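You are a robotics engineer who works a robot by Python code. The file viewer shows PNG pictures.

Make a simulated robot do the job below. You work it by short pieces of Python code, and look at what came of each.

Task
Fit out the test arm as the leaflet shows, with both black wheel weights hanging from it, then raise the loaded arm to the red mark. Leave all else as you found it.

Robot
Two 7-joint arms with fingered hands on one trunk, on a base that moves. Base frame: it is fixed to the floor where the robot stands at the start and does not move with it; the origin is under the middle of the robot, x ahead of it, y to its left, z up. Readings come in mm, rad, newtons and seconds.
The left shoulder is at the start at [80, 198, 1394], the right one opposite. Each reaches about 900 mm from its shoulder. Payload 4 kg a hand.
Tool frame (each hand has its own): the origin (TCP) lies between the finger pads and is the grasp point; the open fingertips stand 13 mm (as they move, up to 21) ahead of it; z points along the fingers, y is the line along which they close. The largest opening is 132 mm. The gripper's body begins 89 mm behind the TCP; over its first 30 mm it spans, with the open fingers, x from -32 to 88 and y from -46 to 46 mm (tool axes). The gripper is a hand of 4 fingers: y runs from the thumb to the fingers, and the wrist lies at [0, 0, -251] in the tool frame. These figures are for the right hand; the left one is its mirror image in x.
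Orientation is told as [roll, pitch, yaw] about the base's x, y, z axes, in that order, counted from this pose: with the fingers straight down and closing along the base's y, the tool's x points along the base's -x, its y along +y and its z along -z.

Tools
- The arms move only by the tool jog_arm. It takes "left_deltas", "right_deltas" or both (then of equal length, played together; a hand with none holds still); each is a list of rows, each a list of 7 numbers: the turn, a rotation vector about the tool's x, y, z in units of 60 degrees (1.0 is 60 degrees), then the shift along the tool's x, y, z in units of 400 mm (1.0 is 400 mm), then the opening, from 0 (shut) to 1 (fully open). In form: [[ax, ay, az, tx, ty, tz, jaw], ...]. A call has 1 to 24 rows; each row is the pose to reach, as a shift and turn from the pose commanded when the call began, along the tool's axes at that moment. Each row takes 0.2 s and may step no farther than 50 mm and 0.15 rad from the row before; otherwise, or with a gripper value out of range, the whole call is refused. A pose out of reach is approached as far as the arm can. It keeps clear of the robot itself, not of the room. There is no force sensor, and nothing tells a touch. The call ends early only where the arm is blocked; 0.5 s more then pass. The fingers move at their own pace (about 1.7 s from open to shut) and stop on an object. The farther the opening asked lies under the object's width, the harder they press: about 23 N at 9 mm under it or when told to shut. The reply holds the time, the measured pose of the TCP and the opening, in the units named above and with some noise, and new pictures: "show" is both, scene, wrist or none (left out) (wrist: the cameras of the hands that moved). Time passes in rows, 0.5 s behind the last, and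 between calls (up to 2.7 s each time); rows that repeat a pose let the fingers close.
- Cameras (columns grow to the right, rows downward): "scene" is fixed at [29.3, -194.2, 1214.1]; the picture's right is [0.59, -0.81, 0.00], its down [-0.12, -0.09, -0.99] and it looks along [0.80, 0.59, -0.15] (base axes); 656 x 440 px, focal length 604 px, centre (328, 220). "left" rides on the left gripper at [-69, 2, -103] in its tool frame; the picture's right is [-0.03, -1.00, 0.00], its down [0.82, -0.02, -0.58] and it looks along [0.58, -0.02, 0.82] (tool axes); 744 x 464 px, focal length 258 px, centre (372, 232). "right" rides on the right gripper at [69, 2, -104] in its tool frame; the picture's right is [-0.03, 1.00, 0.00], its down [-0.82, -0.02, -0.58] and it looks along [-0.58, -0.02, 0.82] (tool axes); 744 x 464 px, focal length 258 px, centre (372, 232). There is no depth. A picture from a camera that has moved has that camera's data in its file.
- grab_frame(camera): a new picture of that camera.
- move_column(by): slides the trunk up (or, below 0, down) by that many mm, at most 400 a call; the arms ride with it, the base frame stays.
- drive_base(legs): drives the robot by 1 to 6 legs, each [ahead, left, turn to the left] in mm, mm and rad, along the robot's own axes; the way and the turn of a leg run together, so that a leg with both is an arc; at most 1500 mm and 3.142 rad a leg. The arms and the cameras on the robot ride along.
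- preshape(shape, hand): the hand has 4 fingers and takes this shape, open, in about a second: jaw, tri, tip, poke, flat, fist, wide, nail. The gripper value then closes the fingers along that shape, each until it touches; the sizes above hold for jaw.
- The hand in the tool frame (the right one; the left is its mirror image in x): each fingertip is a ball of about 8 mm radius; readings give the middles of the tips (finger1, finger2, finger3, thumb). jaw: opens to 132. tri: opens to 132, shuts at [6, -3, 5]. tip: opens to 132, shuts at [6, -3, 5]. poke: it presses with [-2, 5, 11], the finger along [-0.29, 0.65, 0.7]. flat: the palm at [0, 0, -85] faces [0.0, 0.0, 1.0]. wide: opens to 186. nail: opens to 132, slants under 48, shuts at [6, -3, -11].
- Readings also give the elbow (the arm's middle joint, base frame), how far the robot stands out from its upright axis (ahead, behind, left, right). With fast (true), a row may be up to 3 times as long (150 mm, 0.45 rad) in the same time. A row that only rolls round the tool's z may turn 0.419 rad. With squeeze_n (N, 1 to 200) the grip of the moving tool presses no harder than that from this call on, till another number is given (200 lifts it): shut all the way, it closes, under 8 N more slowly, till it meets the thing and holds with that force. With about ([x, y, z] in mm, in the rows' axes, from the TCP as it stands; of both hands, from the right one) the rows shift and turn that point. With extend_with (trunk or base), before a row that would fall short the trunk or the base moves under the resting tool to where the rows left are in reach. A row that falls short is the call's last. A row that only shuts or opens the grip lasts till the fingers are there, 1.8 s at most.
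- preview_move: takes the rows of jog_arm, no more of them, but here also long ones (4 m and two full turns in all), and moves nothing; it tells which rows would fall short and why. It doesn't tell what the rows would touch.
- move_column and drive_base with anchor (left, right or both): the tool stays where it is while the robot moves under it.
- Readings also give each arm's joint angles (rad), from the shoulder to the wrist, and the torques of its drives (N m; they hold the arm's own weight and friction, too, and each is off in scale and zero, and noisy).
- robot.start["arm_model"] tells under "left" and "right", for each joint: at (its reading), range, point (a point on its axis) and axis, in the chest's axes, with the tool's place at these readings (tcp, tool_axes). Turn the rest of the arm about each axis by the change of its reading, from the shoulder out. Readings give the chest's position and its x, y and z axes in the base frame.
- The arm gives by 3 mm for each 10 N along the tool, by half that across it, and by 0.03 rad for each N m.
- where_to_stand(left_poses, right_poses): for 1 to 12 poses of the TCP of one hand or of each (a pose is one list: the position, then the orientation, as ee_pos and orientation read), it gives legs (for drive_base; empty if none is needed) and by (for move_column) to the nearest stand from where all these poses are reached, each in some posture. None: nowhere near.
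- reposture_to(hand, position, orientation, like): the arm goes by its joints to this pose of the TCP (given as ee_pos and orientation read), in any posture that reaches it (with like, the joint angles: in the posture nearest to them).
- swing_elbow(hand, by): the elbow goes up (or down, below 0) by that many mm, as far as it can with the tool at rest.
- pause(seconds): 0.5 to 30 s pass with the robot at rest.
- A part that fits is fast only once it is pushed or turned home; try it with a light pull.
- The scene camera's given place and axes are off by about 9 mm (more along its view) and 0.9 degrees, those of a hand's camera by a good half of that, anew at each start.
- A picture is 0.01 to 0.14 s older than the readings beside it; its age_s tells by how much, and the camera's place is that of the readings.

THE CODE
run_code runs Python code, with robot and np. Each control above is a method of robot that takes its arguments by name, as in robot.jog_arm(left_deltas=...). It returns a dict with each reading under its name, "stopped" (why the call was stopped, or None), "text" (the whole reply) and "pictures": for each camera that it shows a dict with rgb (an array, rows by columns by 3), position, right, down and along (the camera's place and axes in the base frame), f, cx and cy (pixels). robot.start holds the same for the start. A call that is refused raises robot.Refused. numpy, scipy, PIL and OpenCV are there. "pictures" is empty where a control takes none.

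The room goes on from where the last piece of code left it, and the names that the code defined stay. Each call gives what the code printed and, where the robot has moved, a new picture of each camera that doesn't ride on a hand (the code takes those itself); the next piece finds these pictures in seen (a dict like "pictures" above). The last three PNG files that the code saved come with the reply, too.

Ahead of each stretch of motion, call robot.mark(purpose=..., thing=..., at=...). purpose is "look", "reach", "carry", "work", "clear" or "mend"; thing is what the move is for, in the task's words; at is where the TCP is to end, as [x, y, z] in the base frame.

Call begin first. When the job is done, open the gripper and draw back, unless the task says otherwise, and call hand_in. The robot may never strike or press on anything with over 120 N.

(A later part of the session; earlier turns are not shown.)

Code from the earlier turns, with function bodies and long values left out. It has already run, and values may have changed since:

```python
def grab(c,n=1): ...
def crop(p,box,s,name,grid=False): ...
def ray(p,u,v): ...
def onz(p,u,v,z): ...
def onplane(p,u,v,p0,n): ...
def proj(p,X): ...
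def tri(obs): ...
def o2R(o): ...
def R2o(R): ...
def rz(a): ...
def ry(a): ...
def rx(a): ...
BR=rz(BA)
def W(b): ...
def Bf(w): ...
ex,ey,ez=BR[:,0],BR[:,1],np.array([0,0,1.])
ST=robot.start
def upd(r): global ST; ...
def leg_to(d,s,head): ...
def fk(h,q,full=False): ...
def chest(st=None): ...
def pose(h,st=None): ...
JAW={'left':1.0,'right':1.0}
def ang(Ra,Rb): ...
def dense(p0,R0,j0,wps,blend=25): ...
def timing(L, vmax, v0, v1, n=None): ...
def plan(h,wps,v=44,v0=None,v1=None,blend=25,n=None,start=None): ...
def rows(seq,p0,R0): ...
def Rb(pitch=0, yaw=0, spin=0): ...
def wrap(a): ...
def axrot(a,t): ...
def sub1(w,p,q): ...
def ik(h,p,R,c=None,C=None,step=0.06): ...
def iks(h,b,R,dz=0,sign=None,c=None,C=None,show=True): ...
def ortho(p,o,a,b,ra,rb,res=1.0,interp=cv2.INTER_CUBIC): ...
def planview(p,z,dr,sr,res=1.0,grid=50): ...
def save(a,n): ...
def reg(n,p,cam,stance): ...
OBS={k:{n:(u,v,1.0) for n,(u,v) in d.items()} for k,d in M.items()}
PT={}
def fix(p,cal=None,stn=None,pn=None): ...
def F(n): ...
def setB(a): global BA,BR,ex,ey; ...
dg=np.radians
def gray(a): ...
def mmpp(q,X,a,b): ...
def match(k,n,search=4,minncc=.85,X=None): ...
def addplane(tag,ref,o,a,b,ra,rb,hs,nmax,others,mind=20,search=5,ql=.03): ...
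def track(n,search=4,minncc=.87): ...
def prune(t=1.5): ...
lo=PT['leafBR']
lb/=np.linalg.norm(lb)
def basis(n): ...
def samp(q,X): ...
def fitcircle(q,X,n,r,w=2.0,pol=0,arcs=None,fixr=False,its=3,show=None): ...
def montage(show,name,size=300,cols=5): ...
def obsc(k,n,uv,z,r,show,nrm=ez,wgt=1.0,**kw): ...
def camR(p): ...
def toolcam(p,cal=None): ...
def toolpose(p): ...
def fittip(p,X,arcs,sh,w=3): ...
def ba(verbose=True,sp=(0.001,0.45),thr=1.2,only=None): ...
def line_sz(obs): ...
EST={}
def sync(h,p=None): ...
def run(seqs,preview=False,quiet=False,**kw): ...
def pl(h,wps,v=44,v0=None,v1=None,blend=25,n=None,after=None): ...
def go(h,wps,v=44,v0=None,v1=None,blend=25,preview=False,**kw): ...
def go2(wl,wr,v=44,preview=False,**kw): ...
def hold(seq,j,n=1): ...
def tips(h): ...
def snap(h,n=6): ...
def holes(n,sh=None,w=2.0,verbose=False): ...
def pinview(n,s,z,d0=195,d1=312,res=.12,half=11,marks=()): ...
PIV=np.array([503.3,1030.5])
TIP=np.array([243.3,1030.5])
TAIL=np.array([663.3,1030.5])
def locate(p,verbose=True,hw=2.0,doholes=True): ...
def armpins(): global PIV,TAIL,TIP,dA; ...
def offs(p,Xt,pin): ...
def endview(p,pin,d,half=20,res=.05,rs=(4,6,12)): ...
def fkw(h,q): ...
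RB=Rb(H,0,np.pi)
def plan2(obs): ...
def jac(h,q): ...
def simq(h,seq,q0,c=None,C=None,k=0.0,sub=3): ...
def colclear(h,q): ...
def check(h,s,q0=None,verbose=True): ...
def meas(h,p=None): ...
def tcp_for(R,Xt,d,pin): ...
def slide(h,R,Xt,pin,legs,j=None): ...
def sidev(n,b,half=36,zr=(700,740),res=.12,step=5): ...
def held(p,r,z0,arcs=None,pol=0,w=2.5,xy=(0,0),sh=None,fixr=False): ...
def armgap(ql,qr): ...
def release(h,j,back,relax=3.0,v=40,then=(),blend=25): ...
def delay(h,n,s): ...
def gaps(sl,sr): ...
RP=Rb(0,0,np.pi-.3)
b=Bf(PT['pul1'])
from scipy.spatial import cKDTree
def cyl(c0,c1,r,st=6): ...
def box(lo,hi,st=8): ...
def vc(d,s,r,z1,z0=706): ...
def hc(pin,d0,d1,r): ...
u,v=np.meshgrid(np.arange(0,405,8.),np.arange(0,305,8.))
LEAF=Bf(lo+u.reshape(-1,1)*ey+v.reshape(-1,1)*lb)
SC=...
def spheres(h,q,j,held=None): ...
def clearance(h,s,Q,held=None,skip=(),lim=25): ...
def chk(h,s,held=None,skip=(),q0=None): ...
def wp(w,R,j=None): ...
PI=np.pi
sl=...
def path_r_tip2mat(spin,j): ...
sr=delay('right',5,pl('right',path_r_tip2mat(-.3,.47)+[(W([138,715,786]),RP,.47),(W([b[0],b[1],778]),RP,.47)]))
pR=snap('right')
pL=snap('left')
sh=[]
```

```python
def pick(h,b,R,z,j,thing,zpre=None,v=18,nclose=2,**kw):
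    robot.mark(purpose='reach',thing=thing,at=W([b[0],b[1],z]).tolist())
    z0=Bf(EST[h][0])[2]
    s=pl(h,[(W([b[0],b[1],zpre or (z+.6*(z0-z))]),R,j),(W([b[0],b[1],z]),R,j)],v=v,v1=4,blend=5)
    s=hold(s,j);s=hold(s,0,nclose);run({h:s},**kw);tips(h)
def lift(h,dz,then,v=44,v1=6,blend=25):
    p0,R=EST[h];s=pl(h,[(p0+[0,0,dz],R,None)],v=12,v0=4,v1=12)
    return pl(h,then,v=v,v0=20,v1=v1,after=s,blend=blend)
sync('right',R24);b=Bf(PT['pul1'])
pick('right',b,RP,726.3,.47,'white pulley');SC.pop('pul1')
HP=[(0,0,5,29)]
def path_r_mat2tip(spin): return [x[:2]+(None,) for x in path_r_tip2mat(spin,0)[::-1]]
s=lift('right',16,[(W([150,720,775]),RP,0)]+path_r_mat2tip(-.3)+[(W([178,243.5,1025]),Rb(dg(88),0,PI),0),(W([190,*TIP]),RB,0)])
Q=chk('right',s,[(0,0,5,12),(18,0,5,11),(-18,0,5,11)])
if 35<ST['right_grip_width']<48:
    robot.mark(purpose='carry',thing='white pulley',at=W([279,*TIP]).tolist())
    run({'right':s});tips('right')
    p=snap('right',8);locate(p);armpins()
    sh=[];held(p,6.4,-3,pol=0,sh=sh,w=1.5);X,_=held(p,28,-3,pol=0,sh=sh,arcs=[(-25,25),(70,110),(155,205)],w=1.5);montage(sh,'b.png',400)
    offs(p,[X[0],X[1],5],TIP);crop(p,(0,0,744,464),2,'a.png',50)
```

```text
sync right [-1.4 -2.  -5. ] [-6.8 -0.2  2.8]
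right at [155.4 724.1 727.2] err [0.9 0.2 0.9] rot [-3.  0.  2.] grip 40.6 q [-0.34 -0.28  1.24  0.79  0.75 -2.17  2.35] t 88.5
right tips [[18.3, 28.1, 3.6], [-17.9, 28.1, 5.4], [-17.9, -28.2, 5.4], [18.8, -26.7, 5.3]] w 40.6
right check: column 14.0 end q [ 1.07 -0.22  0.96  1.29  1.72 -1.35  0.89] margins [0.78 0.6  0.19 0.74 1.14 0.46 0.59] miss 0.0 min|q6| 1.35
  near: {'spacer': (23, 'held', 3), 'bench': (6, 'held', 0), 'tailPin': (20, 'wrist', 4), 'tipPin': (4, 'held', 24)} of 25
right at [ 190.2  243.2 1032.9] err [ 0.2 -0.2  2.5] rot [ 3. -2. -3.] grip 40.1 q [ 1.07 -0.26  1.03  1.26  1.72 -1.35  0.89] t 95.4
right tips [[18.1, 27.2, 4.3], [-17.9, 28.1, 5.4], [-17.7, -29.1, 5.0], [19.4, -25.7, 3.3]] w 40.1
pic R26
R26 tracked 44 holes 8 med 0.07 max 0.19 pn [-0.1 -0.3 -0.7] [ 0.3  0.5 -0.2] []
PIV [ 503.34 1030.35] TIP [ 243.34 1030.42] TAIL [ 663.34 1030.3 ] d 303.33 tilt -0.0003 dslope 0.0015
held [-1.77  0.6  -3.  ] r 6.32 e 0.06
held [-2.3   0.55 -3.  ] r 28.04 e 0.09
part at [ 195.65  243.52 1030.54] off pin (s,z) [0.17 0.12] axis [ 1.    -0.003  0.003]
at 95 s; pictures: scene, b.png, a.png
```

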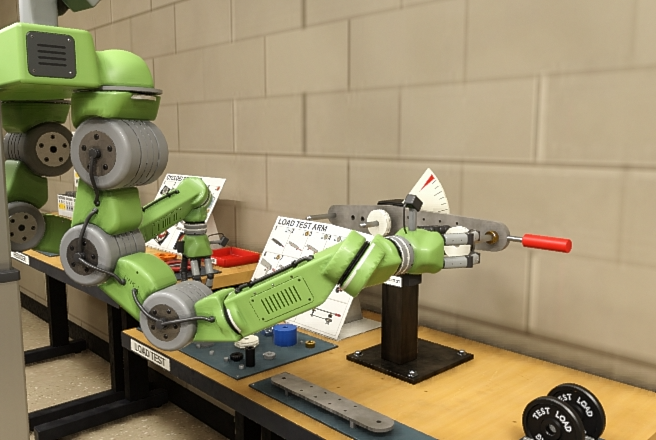

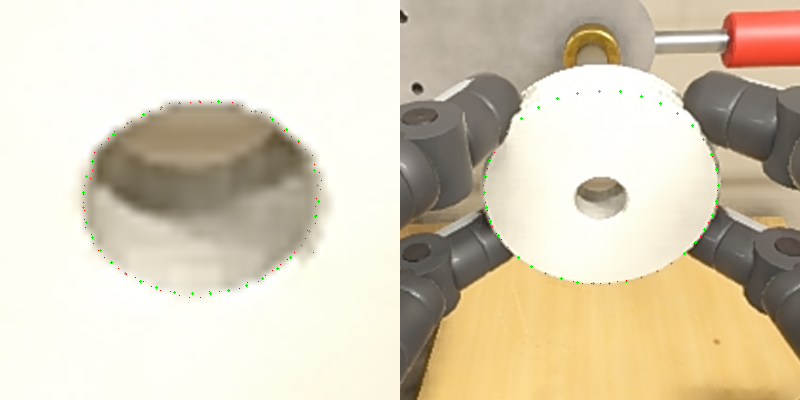

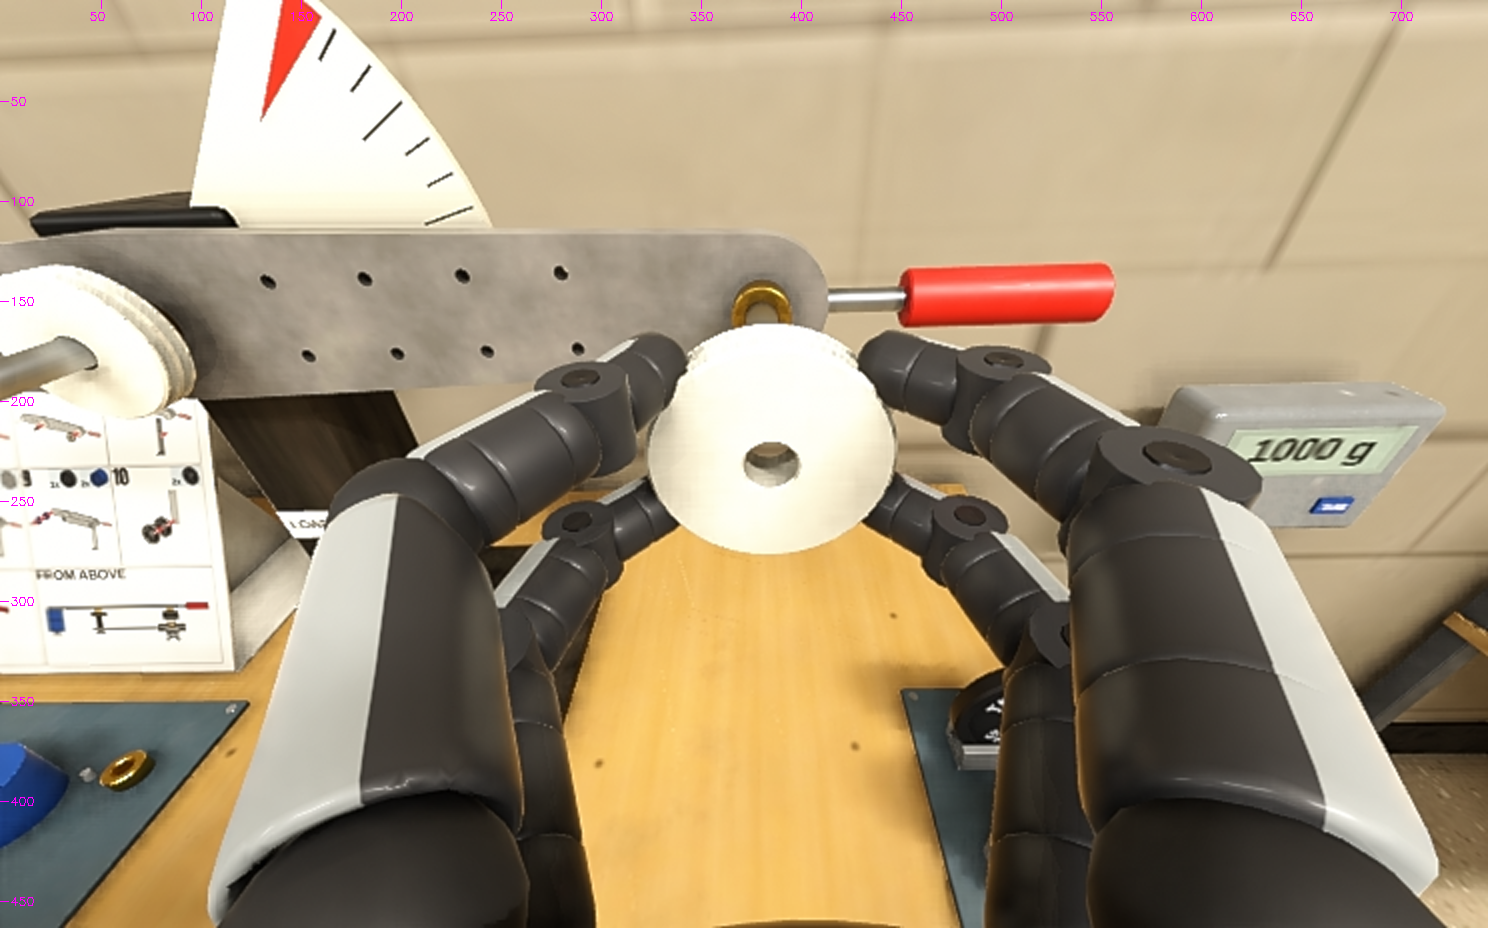

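```python
def insert(h,R,Xt,pin,dsh,dend,vin=9,press=3.2):
    """dsh: TCP depth when the part's far face meets the shoulder; dend: TCP depth when seated"""
    s=slide(h,R,Xt,pin,[(dsh-5,vin,5,5),(dsh+7,3.5,3.5,3.5)]);run({h:s})
    e=BR.T@(meas(h)[0]-EST[h][0])
    if e[0]<-2.2: print('HELD BACK at the shoulder');return False
    legs=([(dend-6,16,8,6)] if dend-6>dsh+10 else [])+[(dend+press,3.5,3.5,2)]
    run({h:slide(h,R,Xt,pin,legs)});tips(h);return True
sync('right',R26);Xt=[-1.7,.55,5]
insert('right',RB,Xt,TIP,223.3,280.3)
p=snap('right',8);locate(p);armpins();sh=[];X,_=held(p,28,-3,pol=0,sh=sh,arcs=[(-25,25),(155,205),(50,70),(110,130)],w=1.5);offs(p,[X[0],X[1],-3],TIP);crop(p,(0,0,744,464),2,'a.png',50)
```

```text
sync right [0.6 0.6 2.4] [ 4.2 -3.  -2.5]
right at [ 229.3  243.8 1031.2] err [-1.  -0.1 -0.9] rot [-2.  4.  0.] grip 39.0 q [ 0.99 -0.17  1.    1.19  1.65 -1.25  0.86] t 97.7
right at [ 279.6  244.3 1032. ] err [-3.9  0.5 -0.2] rot [-2.  5. -2.] grip 38.9 q [ 0.89 -0.05  0.95  1.08  1.57 -1.14  0.82] t 100.2
right tips [[17.8, 26.7, 3.9], [-17.9, 28.1, 5.4], [-17.7, -29.1, 5.0], [17.8, -25.4, 5.3]] w 38.9
pic R27
R27 tracked 9 holes 5 med 0.08 max 0.27 pn [ 0.1 -1.  -0.1] [ 0.7 -0.6  0. ] []
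PIV [ 503.36 1030.31] TIP [ 243.36 1030.4 ] TAIL [ 663.36 1030.26] d 303.28 tilt -0.0003 dslope 0.002
held [-2.57  0.3  -3.  ] r 28.14 e 0.07
part at [ 277.23  243.49 1029.67] off pin (s,z) [ 0.14 -0.73] axis [ 1.    -0.002 -0.004]
at 100 s; pictures: scene, a.png
```

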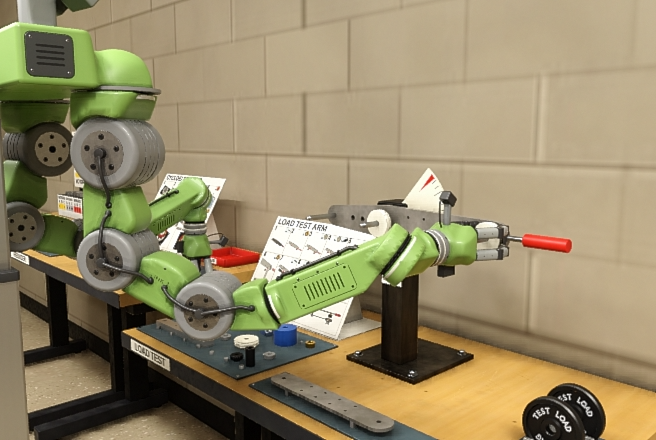

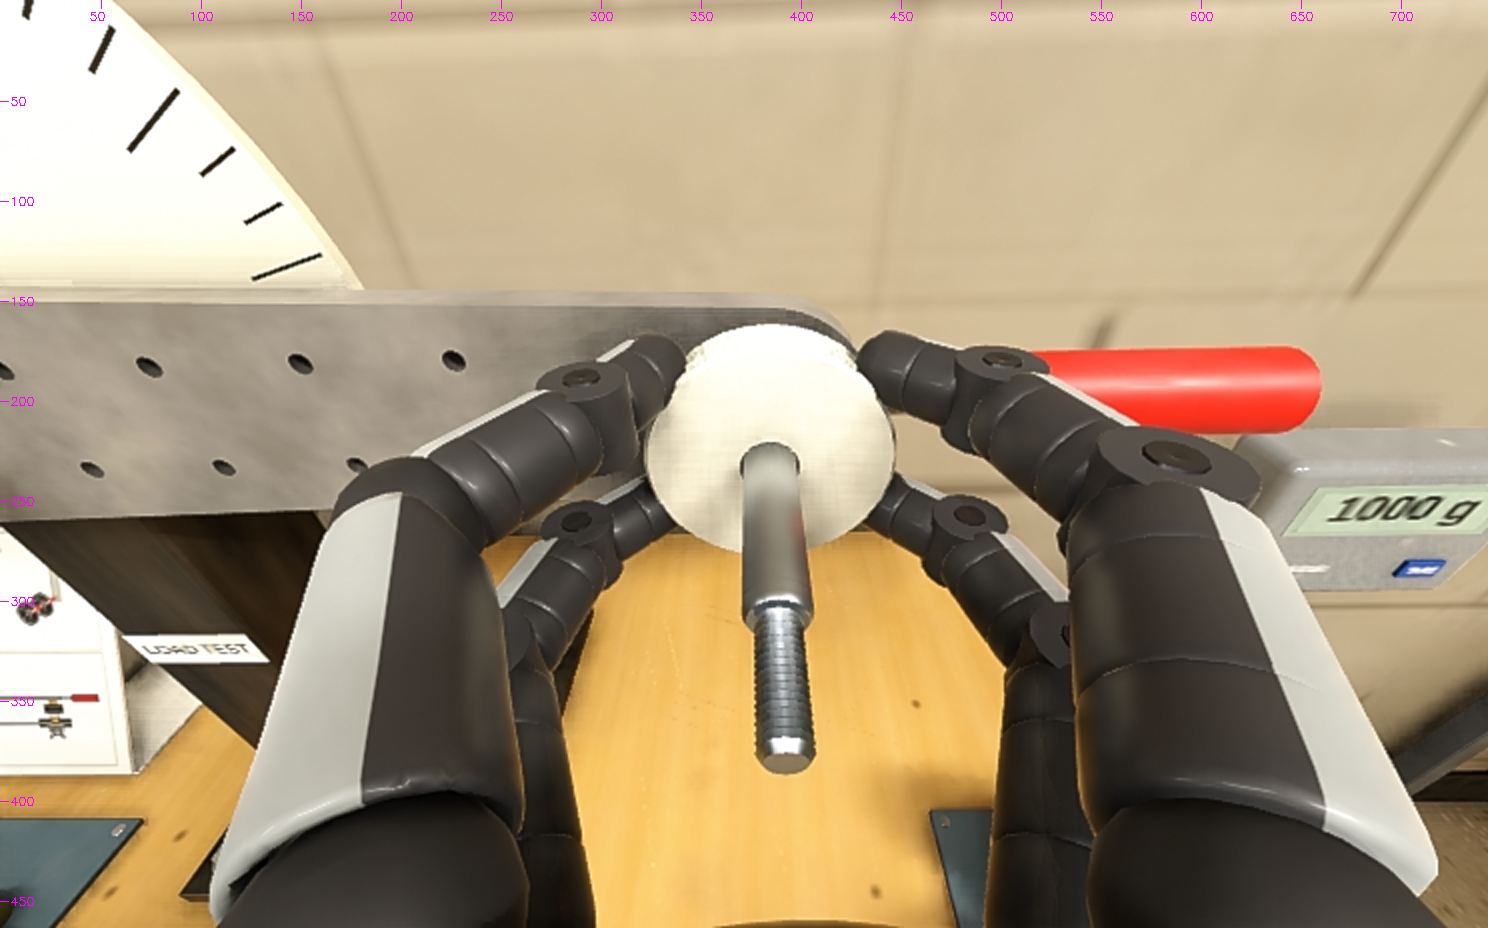

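```python
SC['tipPin']=np.vstack([hc(TIP,211,303,6),hc(TIP,277,291,29)])
RP=Rb(0,0,PI-.5)
s=release('right',.47,97,v=44,then=path_r_tip2mat(-.5,.47)+[(W([140,780,790]),RP,.47),(W([154.2,813.3,775]),RP,.47)])
Q=chk('right',s);print('gap',min(armgap(np.array(ST['left_joint angles']),q) for q in Q))
robot.mark(purpose='reach',thing='white pulley',at=W([154.2,813.3,727]).tolist())
run({'right':s})
pR=snap('right');sh=[]
for n in(pR['name'],'R24','L19'):
    obsc('pul2',n,proj(F(n),W([154.2,813.3,729])),729,6.4,sh,pol=1,w=3)
obsc('pul2',pR['name'],proj(F(pR['name']),W([154.2,813.3,729])),729,28.5,sh,pol=-1,arcs=[(20,160)],w=3.5)
del OBS['pul2']['L19']
locate(pR,doholes=False);print(Bf(toolpose(pR)[0]),Bf(PT['pul2']));montage(sh,'b.png',250)
crop(pR,(0,0,744,464),2,'a.png',50)
```

```text
right check: column 13.0 end q [-0.53 -0.09  1.28  0.62  0.82 -2.27  2.4 ] margins [0.8  0.61 0.17 0.58 1.18 0.45 0.6 ] miss 0.0 min|q6| 1.13
  near: {'tipPin': (5, 'finger', 0), 'arm': (10, 'finger', 0), 'handle': (7, 'finger', 1), 'spacer': (23, 'finger', 23)} of 28
gap 215.5562836067604
right at [152.1 811.7 771.6] err [-2.1 -1.6 -3.4] rot [-4.  2.  3.] grip 62.1 q [-0.53 -0.16  1.41  0.5   0.77 -2.2   2.35] t 107.7
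pic R28
pul2 R28 [154.6 813.5 729. ] r 6.62 e 0.12
pul2 R24 [154.  813.9 729. ] r 6.80 e 0.10
pul2 L19 [154.9 813.4 729. ] r 6.60 e 0.09
pul2 R28 [155.1 813.9 729. ] r 28.94 e 0.04
R28 tracked 2 holes 0 med 0.17 max 0.24 pn [ 0.4  0.  -0. ] [-0.6  0.1 -0.1] []
[151.891 811.841 771.52 ] [154.237 813.972 728.784]
at 108 s; pictures: scene, b.png, a.png
```

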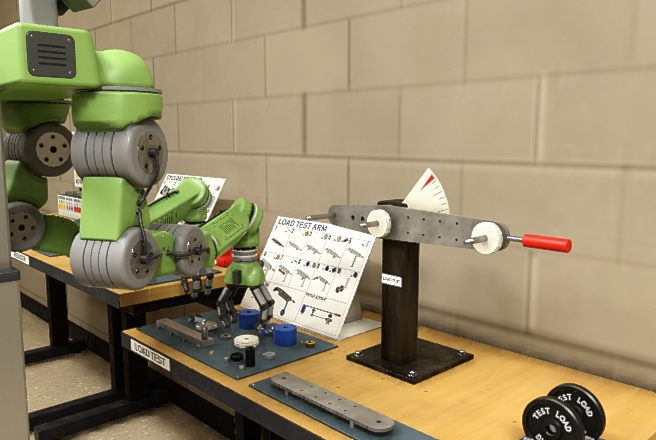

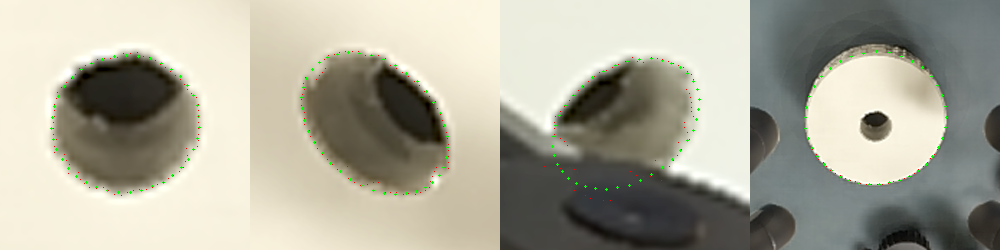

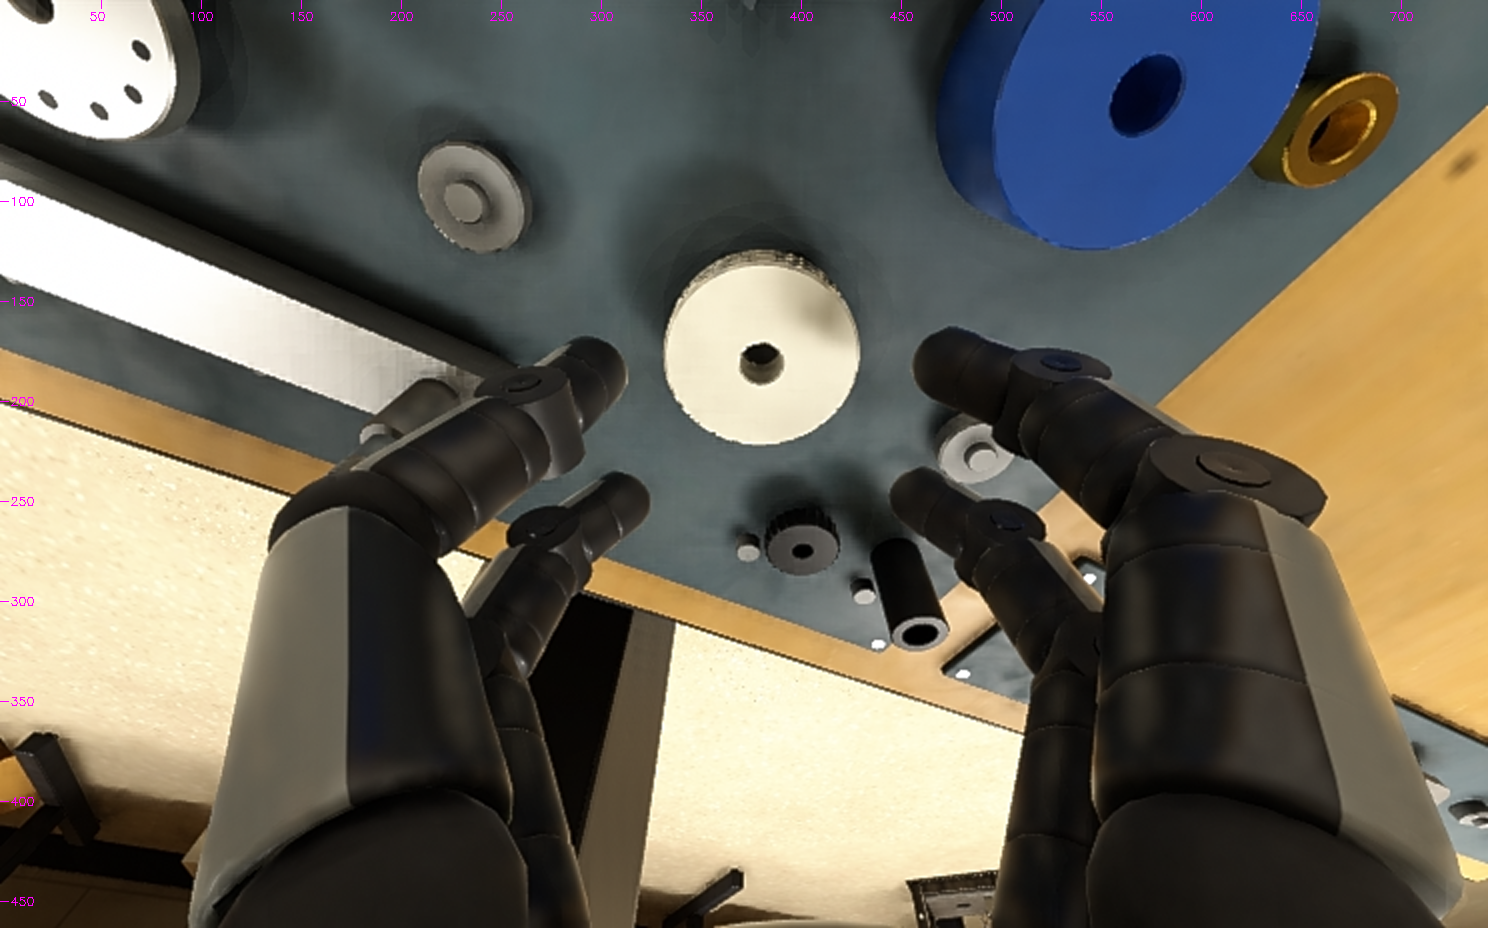

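```python
sh=[]
obsc('spacer','R28',(459.3,316),749,6.4,sh,pol=1,w=2.5);obsc('spacer','R24',(368.3,278.5),749,6.4,sh,pol=1,w=2.5);obsc('spacer','L1',(584,73.5),749,6.4,sh,pol=1,w=2.5,wgt=2)
obsc('nut2','R28',(401,275.3),721,4.3,sh,pol=1);obsc('nut2','L1',(528,77),721,4.3,sh,pol=1)
obsc('bush2','R28',(670,64.5),718,11.7,sh,pol=-1,arcs=[(-130,60)]);obsc('bush2','R2',(603,126.5),718,11.7,sh,pol=-1,arcs=[(0,200)]);obsc('bush2','L8',(407,359.5),718,11.7,sh,pol=-1,arcs=[(170,370)],wgt=2)
obsc('blue2','R28',proj(F('R28'),PT['blue2']),746,6.6,sh,pol=1)
montage(sh,'b.png',200,9);ba(False)
for k in('spacer','nut2','bush2','blue2','pul2'): print(k,Bf(PT[k]).round(1))
print(fitcircle(F('R28'),PT['spacer'],ez,10,pol=-1,arcs=[(150,390)])[1])
sync('right',R28);b=Bf(PT['pul2'])
pick('right',b,RP,726.3,.47,'white pulley');SC.pop('pul2')
sr=lift('right',16,[(W([148,800,778]),RP,0)]+path_r_mat2tip(-.5)+[(W([178,243.5,1025]),Rb(dg(88),0,PI),0),(W([190,*(TIP-[0,1])]),RB,0)])
sync('left');sp=Bf(PT['spacer']);RS=Rb(0,0,.6);tS=W([sp[0],sp[1],0])-RS@[18,0,0];tS[2]=0;print(Bf(tS))
sl=delay('left',12,pl('left',[(W([125,860,812]),Rb(0,0,.45),.28),(tS+[0,0,790],RS,.28)],v=30))
chk('right',sr);chk('left',sl);g=gaps(sl,sr)
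if 35<ST['right_grip_width']<48 and g>170:
    robot.mark(purpose='carry',thing='white pulley',at=W([266,*TIP]).tolist())
    run({'left':sl,'right':sr});tips('right')
    p=snap('right',8);locate(p);armpins()
    sh=[];held(p,6.4,-3,pol=0,sh=sh,w=2.5);X,_=held(p,28,-3,pol=0,sh=sh,arcs=[(-25,25),(70,110),(155,205)],w=2.5);montage(sh,'c.png',400)
    offs(p,[X[0],X[1],5],TIP);crop(p,(0,0,744,464),2,'a.png',50)
```

```text
spacer R28 [ 92.9 713.4 749. ] r 6.68 e 0.07
spacer R24 [ 93.3 712.6 749. ] r 6.55 e 0.12
spacer L1 [ 92.8 713.  749. ] r 6.63 e 0.11
nut2 R28 [ 87.2 758.6 721. ] r 4.22 e 0.06
nut2 L1 [ 87.9 758.3 721. ] r 4.14 e 0.08
bush2 R28 [270.  712.7 718. ] r 12.42 e 0.04
bush2 R2 [270.1 712.2 718. ] r 12.34 e 0.16
bush2 L8 [270.3 712.2 718. ] r 12.05 e 0.07
blue2 R28 [245.1 777.5 746. ] r 6.48 e 0.12
spacer [ 92.4 712.4 748.2]
nut2 [ 87.9 758.8 721.8]
bush2 [270.2 712.3 717.9]
blue2 [245.5 777.  745.5]
pul2 [154.5 813.9 729.2]
10.180595486502067
sync right [-2.1 -1.6 -3.4] [-3.4  1.6  2.3]
right at [154.4 813.1 726.6] err [-0.1 -0.7  0.3] rot [-3.  3.  2.] grip 40.8 q [-0.53 -0.13  1.28  0.51  0.69 -2.06  2.27] t 110.5
right tips [[18.0, 27.7, 4.3], [-17.1, 29.3, 5.3], [-18.0, -28.5, 5.5], [18.7, -27.1, 4.9]] w 40.8
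sync left [ 2.2  1.6 -0.7] [ 0.4 -0.6 -2.4]
[107.238 702.187   0.   ]
right check: column 11.0 end q [ 1.07 -0.29  1.1   1.19  1.73 -1.34  0.85] margins [0.78 0.57 0.09 0.46 1.13 0.51 0.68] miss 0.0 min|q6| 1.34
  near: {'bench': (10, 'finger', 0), 'tipPin': (13, 'finger', 26)} of 27
left check: column 19.0 end q [-0.67 -0.14  1.29  0.73  0.91 -2.4   2.57] margins [1.2  0.65 0.14 0.69 1.82 0.29 0.44] miss 0.0 min|q6| 2.4
  near: {} of 25
left check: column 19.0 end q [-0.67 -0.14  1.29  0.73  0.91 -2.4   2.57] margins [1.2  0.65 0.14 0.69 1.82 0.29 0.44] miss 0.0 min|q6| 2.4
right check: column 11.0 end q [ 1.07 -0.29  1.1   1.19  1.73 -1.34  0.85] margins [0.78 0.57 0.09 0.46 1.13 0.51 0.68] miss 0.0 min|q6| 1.34
gaps [218, 218, 218, 225, 249, 290, 331, 373, 390, 383, 373, 365, 363, 368, 369, 368, 367, 364, 355, 342, 329, 316, 304, 296, 292, 293, 295]
left at [106.6 702.1 791.2] err [-0.7 -0.   1.2] rot [ 2. -0.  1.] grip 38.0 q [-0.67 -0.17  1.37  0.66  0.88 -2.37  2.55] t 118.4
right at [ 190.5  243.4 1029.9] err [ 0.5 -0.   0.5] rot [0. 2. 1.] grip 41.2 q [ 1.08 -0.42  1.39  0.94  1.77 -1.32  0.75] t 118.4
right tips [[18.0, 27.7, 4.3], [-18.2, 28.7, 4.9], [-18.0, -26.8, 3.9], [19.4, -26.3, 4.3]] w 41.2
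pic R29
R29 tracked 46 holes 8 med 0.08 max 0.27 pn [ 1.3 -0.2  0. ] [ 0.3  0.3 -0. ] []
PIV [ 503.31 1030.31] TIP [ 243.31 1030.38] TAIL [ 663.31 1030.27] d 303.27 tilt -0.0003 dslope 0.002
held [-0.06  0.46 -3.  ] r 6.38 e 0.05
held [-0.74  0.4  -3.  ] r 28.22 e 0.08
part at [ 195.57  243.37 1029.28] off pin (s,z) [ 0.07 -1.1 ] axis [ 1.     0.001 -0.001]
at 118 s; pictures: scene, b.png, c.png, a.png
```

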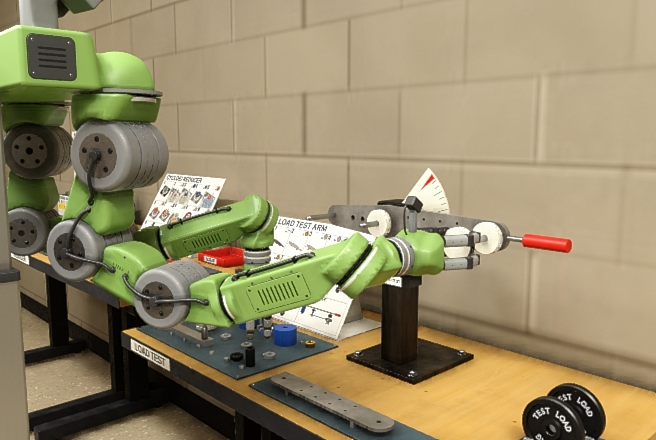

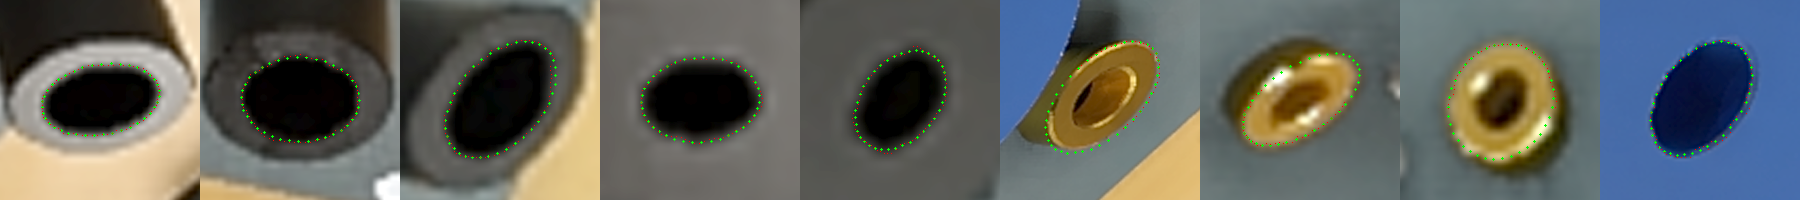

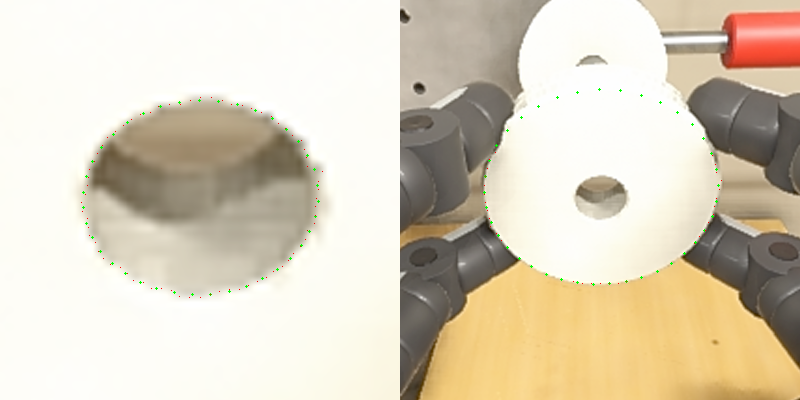

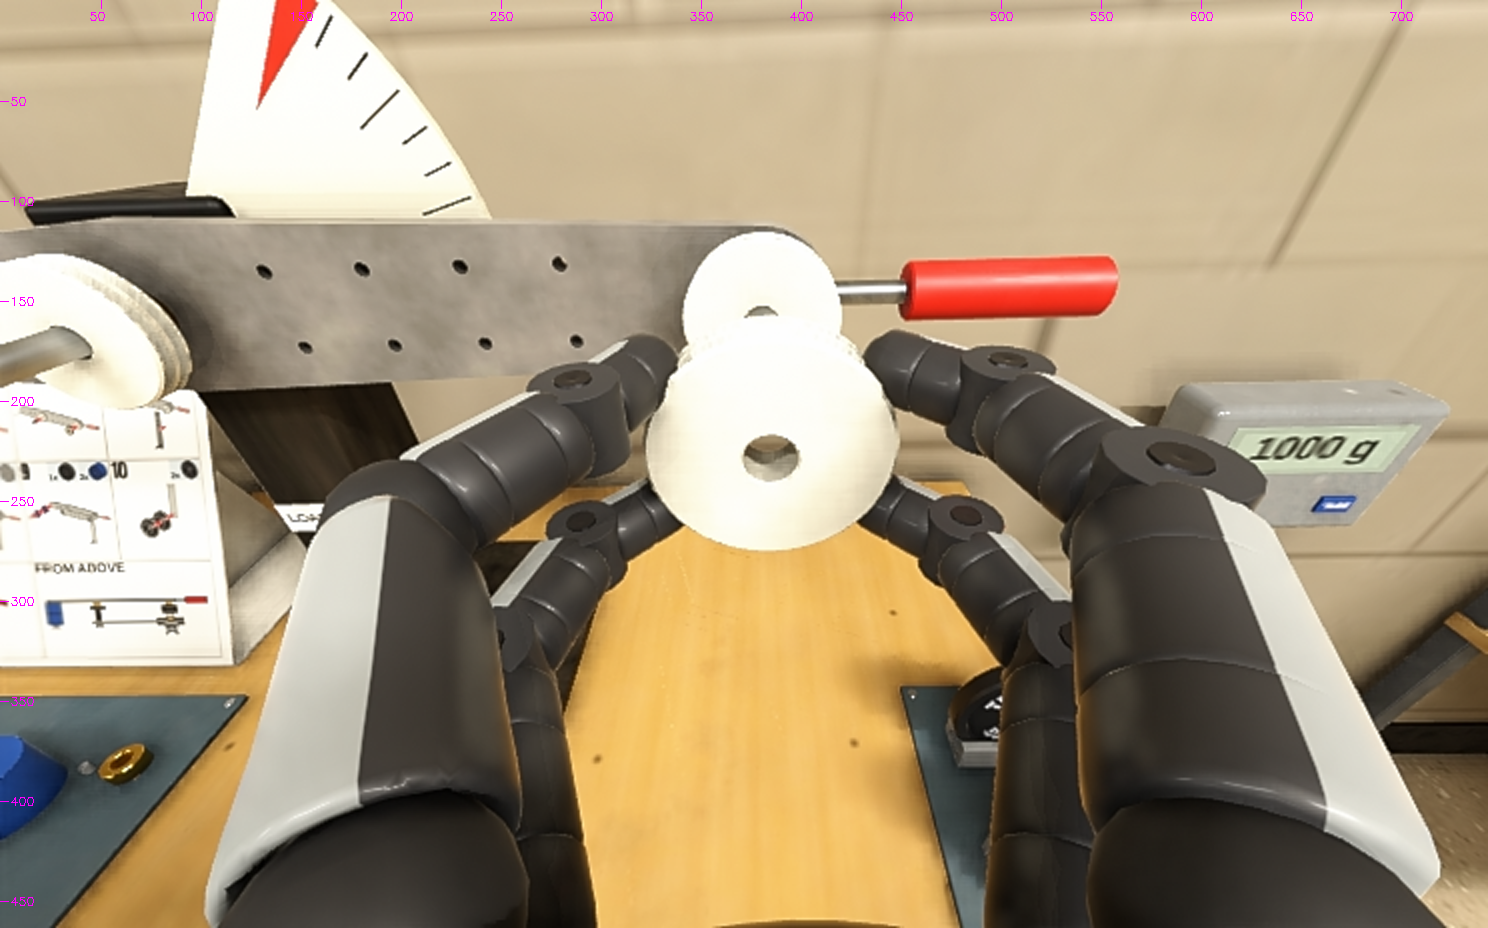

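```python
sync('right',R29);Xt=[-.3,.42,5]
ok=insert('right',RB,Xt,TIP,223.3,266.2)
p=snap('right',8);locate(p);sh=[];X,_=held(p,28,-3,pol=0,sh=sh,arcs=[(-25,25),(155,205),(50,70),(110,130)],w=1.5);b=offs(p,[X[0],X[1],-3],TIP)
if ok and b[0]>262:
    SC['tipPin']=np.vstack([hc(TIP,211,303,6),hc(TIP,263,291,29)])
    robot.mark(purpose='clear',thing='white pulley',at=W([185,*TIP]).tolist())
    s=release('right',.47,84,v=36);chk('right',s);run({'right':s})
    pR=snap('right');locate(pR);crop(pR,(0,0,744,464),1.5,'b.png',50)
pL=snap('left');sh=[]
obsc('spacer',pL['name'],proj(F(pL['name']),PT['spacer']),748.2,6.5,sh,pol=1,w=2.5)
obsc('nut2',pL['name'],proj(F(pL['name']),PT['nut2']),721.8,4.3,sh,pol=1,w=2)
montage(sh,'c.png');crop(pL,(0,0,744,464),2,'a.png',50)
```

```text
sync right [0.6 0.4 0.6] [1.3 0.6 0.7]
right at [ 230.2  243.  1030.6] err [-0.1 -0.7 -0.1] rot [ 0.  2. -0.] grip 41.2 q [ 0.99 -0.32  1.34  0.88  1.71 -1.22  0.72] t 120.7
right at [ 266.7  243.1 1030.6] err [-2.7 -0.7 -0.1] rot [1. 0. 1.] grip 41.4 q [ 0.92 -0.21  1.29  0.81  1.66 -1.14  0.7 ] t 122.8
right tips [[18.1, 26.4, 4.0], [-18.2, 28.7, 4.9], [-18.2, -28.1, 5.0], [19.4, -26.3, 4.3]] w 41.4
pic R30
R30 tracked 11 holes 7 med 0.06 max 0.23 pn [-0.3 -0.1 -0.5] [-0.1  0.1 -0.3] []
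held [-1.08  0.26 -3.  ] r 28.30 e 0.06
part at [ 263.92  242.88 1029.59] off pin (s,z) [-0.43 -0.79] axis [ 1.     0.001 -0.   ]
right check: column 33.0 end q [ 1.08 -0.42  1.38  0.96  1.77 -1.33  0.76] margins [0.79 0.73 0.28 0.77 1.09 1.54 2.25] miss 0.0 min|q6| 1.13
  near: {'tipPin': (6, 'finger', 2), 'arm': (24, 'finger', 0), 'handle': (20, 'finger', 0)} of 7
right at [ 185.   244.5 1030.1] err [-0.4  0.7 -0.6] rot [ 1.  1. -0.] grip 63.3 q [ 1.09 -0.43  1.38  0.97  1.78 -1.34  0.76] t 124.7
pic R31
R31 tracked 49 holes 7 med 0.06 max 0.22 pn [ 0.1 -0.8 -0.6] [ 0.4 -0.1  0.2] []
pic L32
spacer L32 [ 91.5 712.4 748.2] r 6.49 e 0.13
nut2 L32 [ 86.6 758.4 721.8] r 4.29 e 0.06
at 125 s; pictures: scene, b.png, c.png, a.png
```

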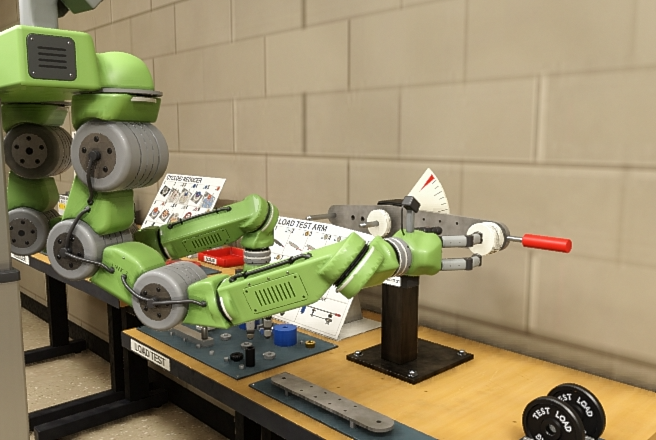

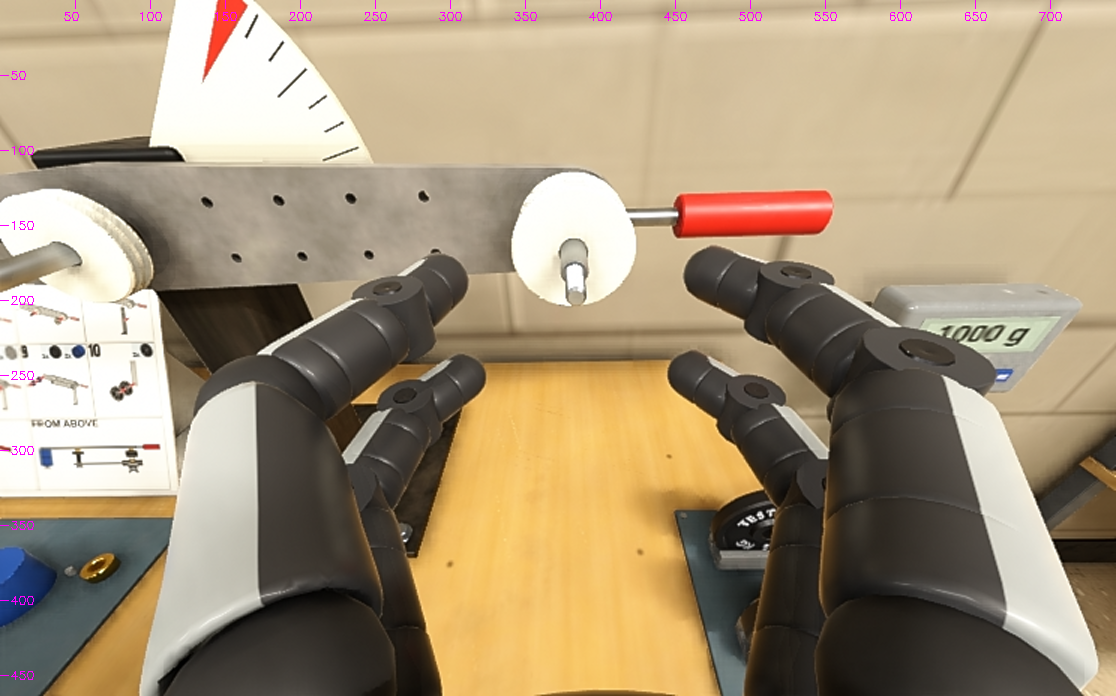

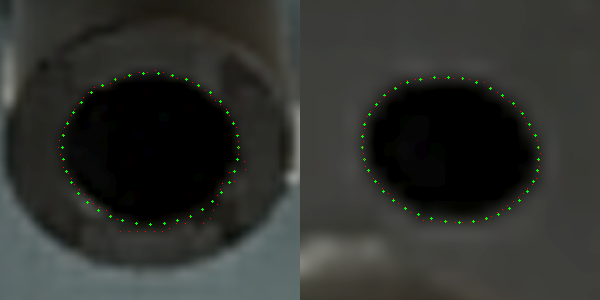

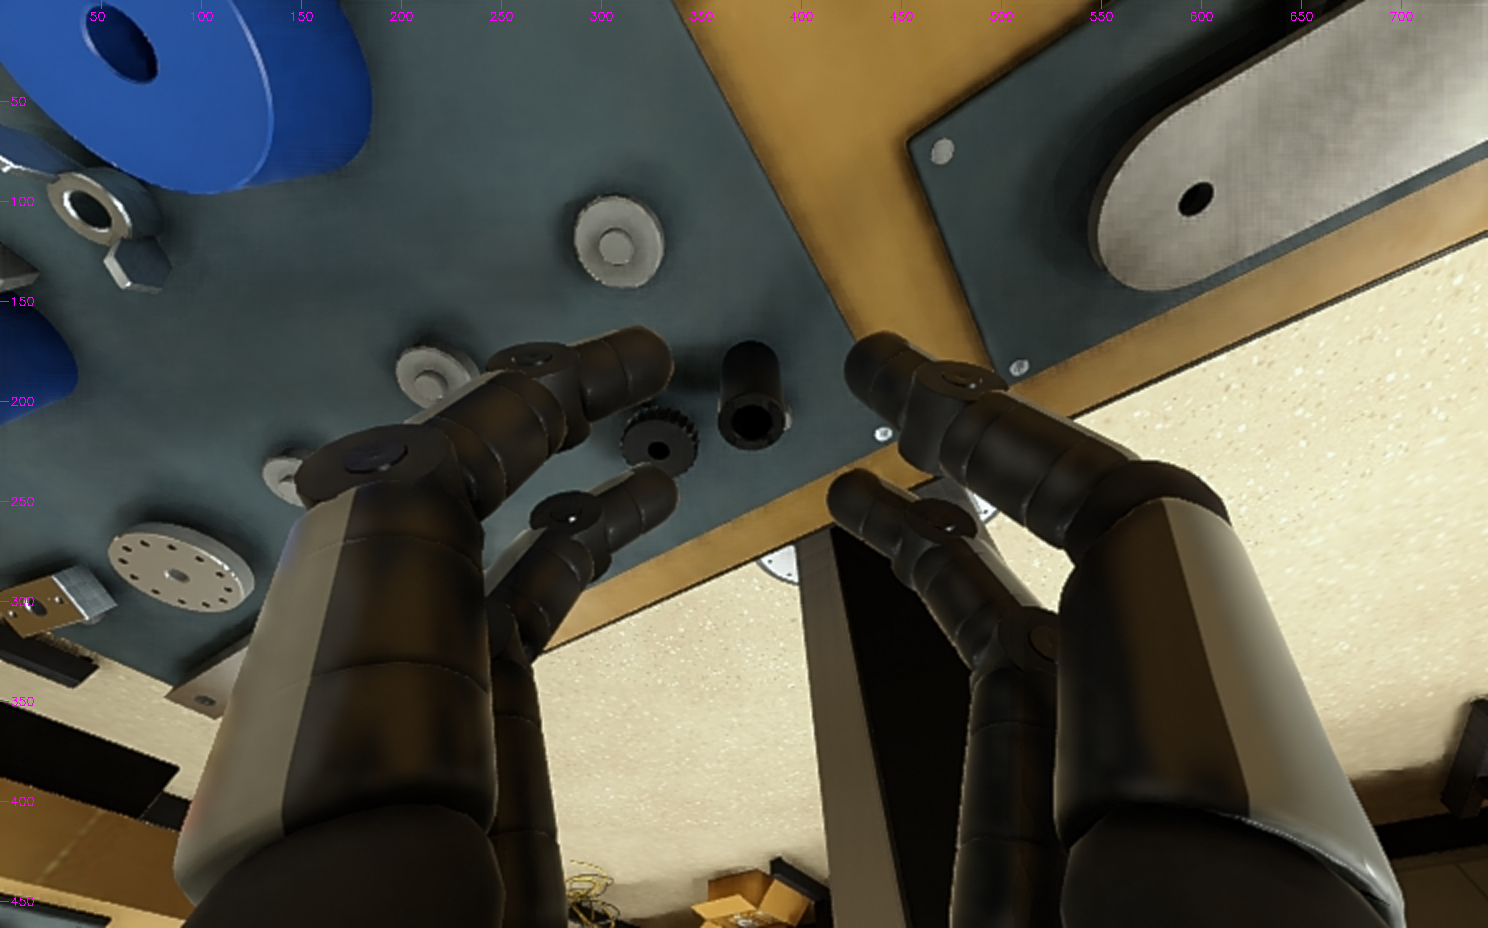

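```python
locate(L32,doholes=False);sync('left',L32);sp=Bf(PT['spacer']);print(sp)
tS=W([sp[0],sp[1],736])-RS@[18,0,0]
robot.mark(purpose='reach',thing='black spacer',at=tS.tolist())
s=pl('left',[(tS+[0,0,30],RS,.24),(tS,RS,.23)],v=16,v1=4,blend=5);run({'left':s});tips('left')
p=snap('left');sh=[]
obsc('spacer',p['name'],proj(F(p['name']),PT['spacer']),748.2,6.5,sh,pol=1,w=2.5);locate(p,doholes=False)
t,R=toolpose(p);print('spacer top in tool',R.T@(PT['spacer']-t),Bf(PT['spacer']),(BR.T@R[:,2]))
montage(sh,'c.png');crop(p,(270,130,490,330),5,'a.png',20)
```

```text
L32 tracked 1 holes 0 med 0.18 max 0.24 pn [-0.3 -0.5  0. ] [ 0.6 -0.2 -0. ] []
sync left [ 0.2 -0.4  1. ] [ 4.1 -0.5  2.7]
[ 92.286 712.31  748.114]
left at [106.7 701.2 736.4] err [-0.5 -0.9  0.4] rot [2. 1. 1.] grip 30.1 q [-0.68 -0.16  1.22  0.7   0.77 -2.2   2.44] t 126.3
left tips [[-19.1, 22.7, 4.6], [17.6, 23.0, 5.5], [18.3, -23.1, 5.2], [-19.2, -23.2, 5.6]] w 30.1
pic L33
spacer L33 [ 92.3 712.  748.2] r 6.82 e 0.10
L33 tracked 0 holes 0 med 0.03 max 0.03 pn [ 0.1 -0.  -0.1] [0.1 0.1 0. ] []
spacer top in tool [ 18.194   1.237 -11.487] [ 92.242 712.269 748.069] [-0.     0.003 -1.   ]
at 126 s; pictures: scene, c.png, a.png
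```

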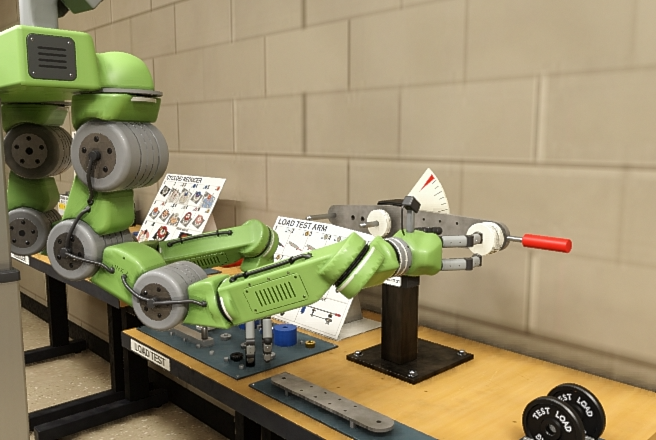

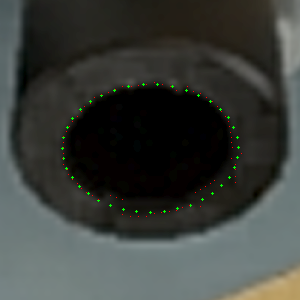

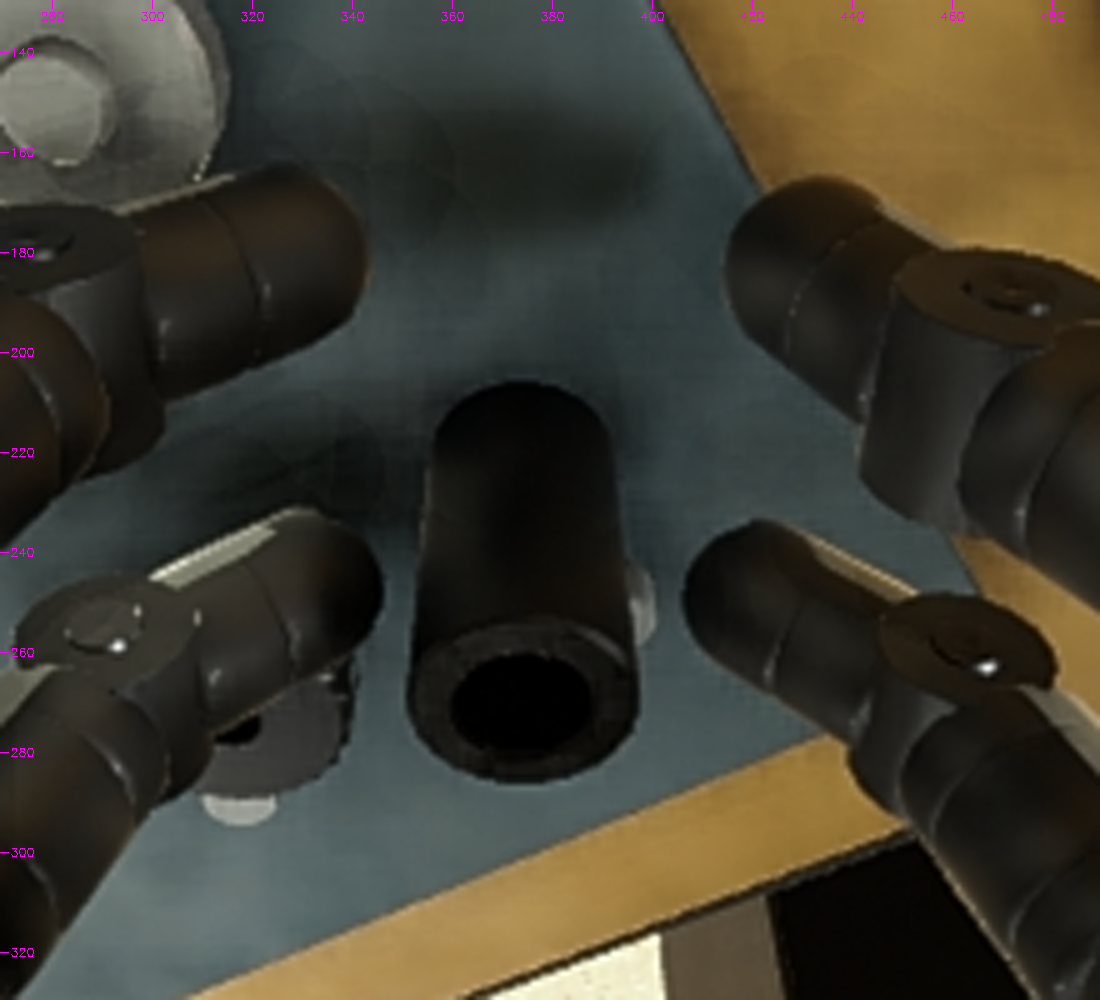

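```python
sync('left',L33);p0,R=EST['left'];p1=p0+R@[.2,1.1,0]
s=[(p1,RS,.23),(p1,RS,.23),(p1,RS,0),(p1,RS,0)];run({'left':s},squeeze_n=12);tips('left')
robot.mark(purpose='carry',thing='black spacer',at=W([247,*PIV]).tolist())
go('left',[(p1+[0,0,35],RS,0)],v=12,v0=4,v1=10);tips('left')
p=snap('left',10);crop(p,(290,150,470,320),6,'a.png',20)
```

```text
sync left [-0.6 -1.1  0.5] [3.1 0.2 2.2]
left at [106.9 702.1 736. ] err [-0.2  0.1 -0.5] rot [-2.  6. -7.] grip 2.2 q [-0.67 -0.16  1.22  0.7   0.78 -2.2   2.42] t 128.6
left tips [[-18.0, 6.2, 5.3], [18.2, 17.1, 4.8], [17.8, -15.2, 5.8], [-18.7, -2.9, 5.7]] w 2.2
left at [107.5 703.6 771.8] err [0.4 1.5 0.2] rot [-2.  5. -7.] grip 2.2 q [-0.67 -0.18  1.33  0.67  0.85 -2.3   2.49] t 129.8
left tips [[-18.0, 6.2, 5.3], [18.2, 17.1, 4.8], [17.8, -15.2, 5.8], [-18.7, -2.9, 5.7]] w 2.2
pic L34
at 130 s; pictures: scene, a.png
```

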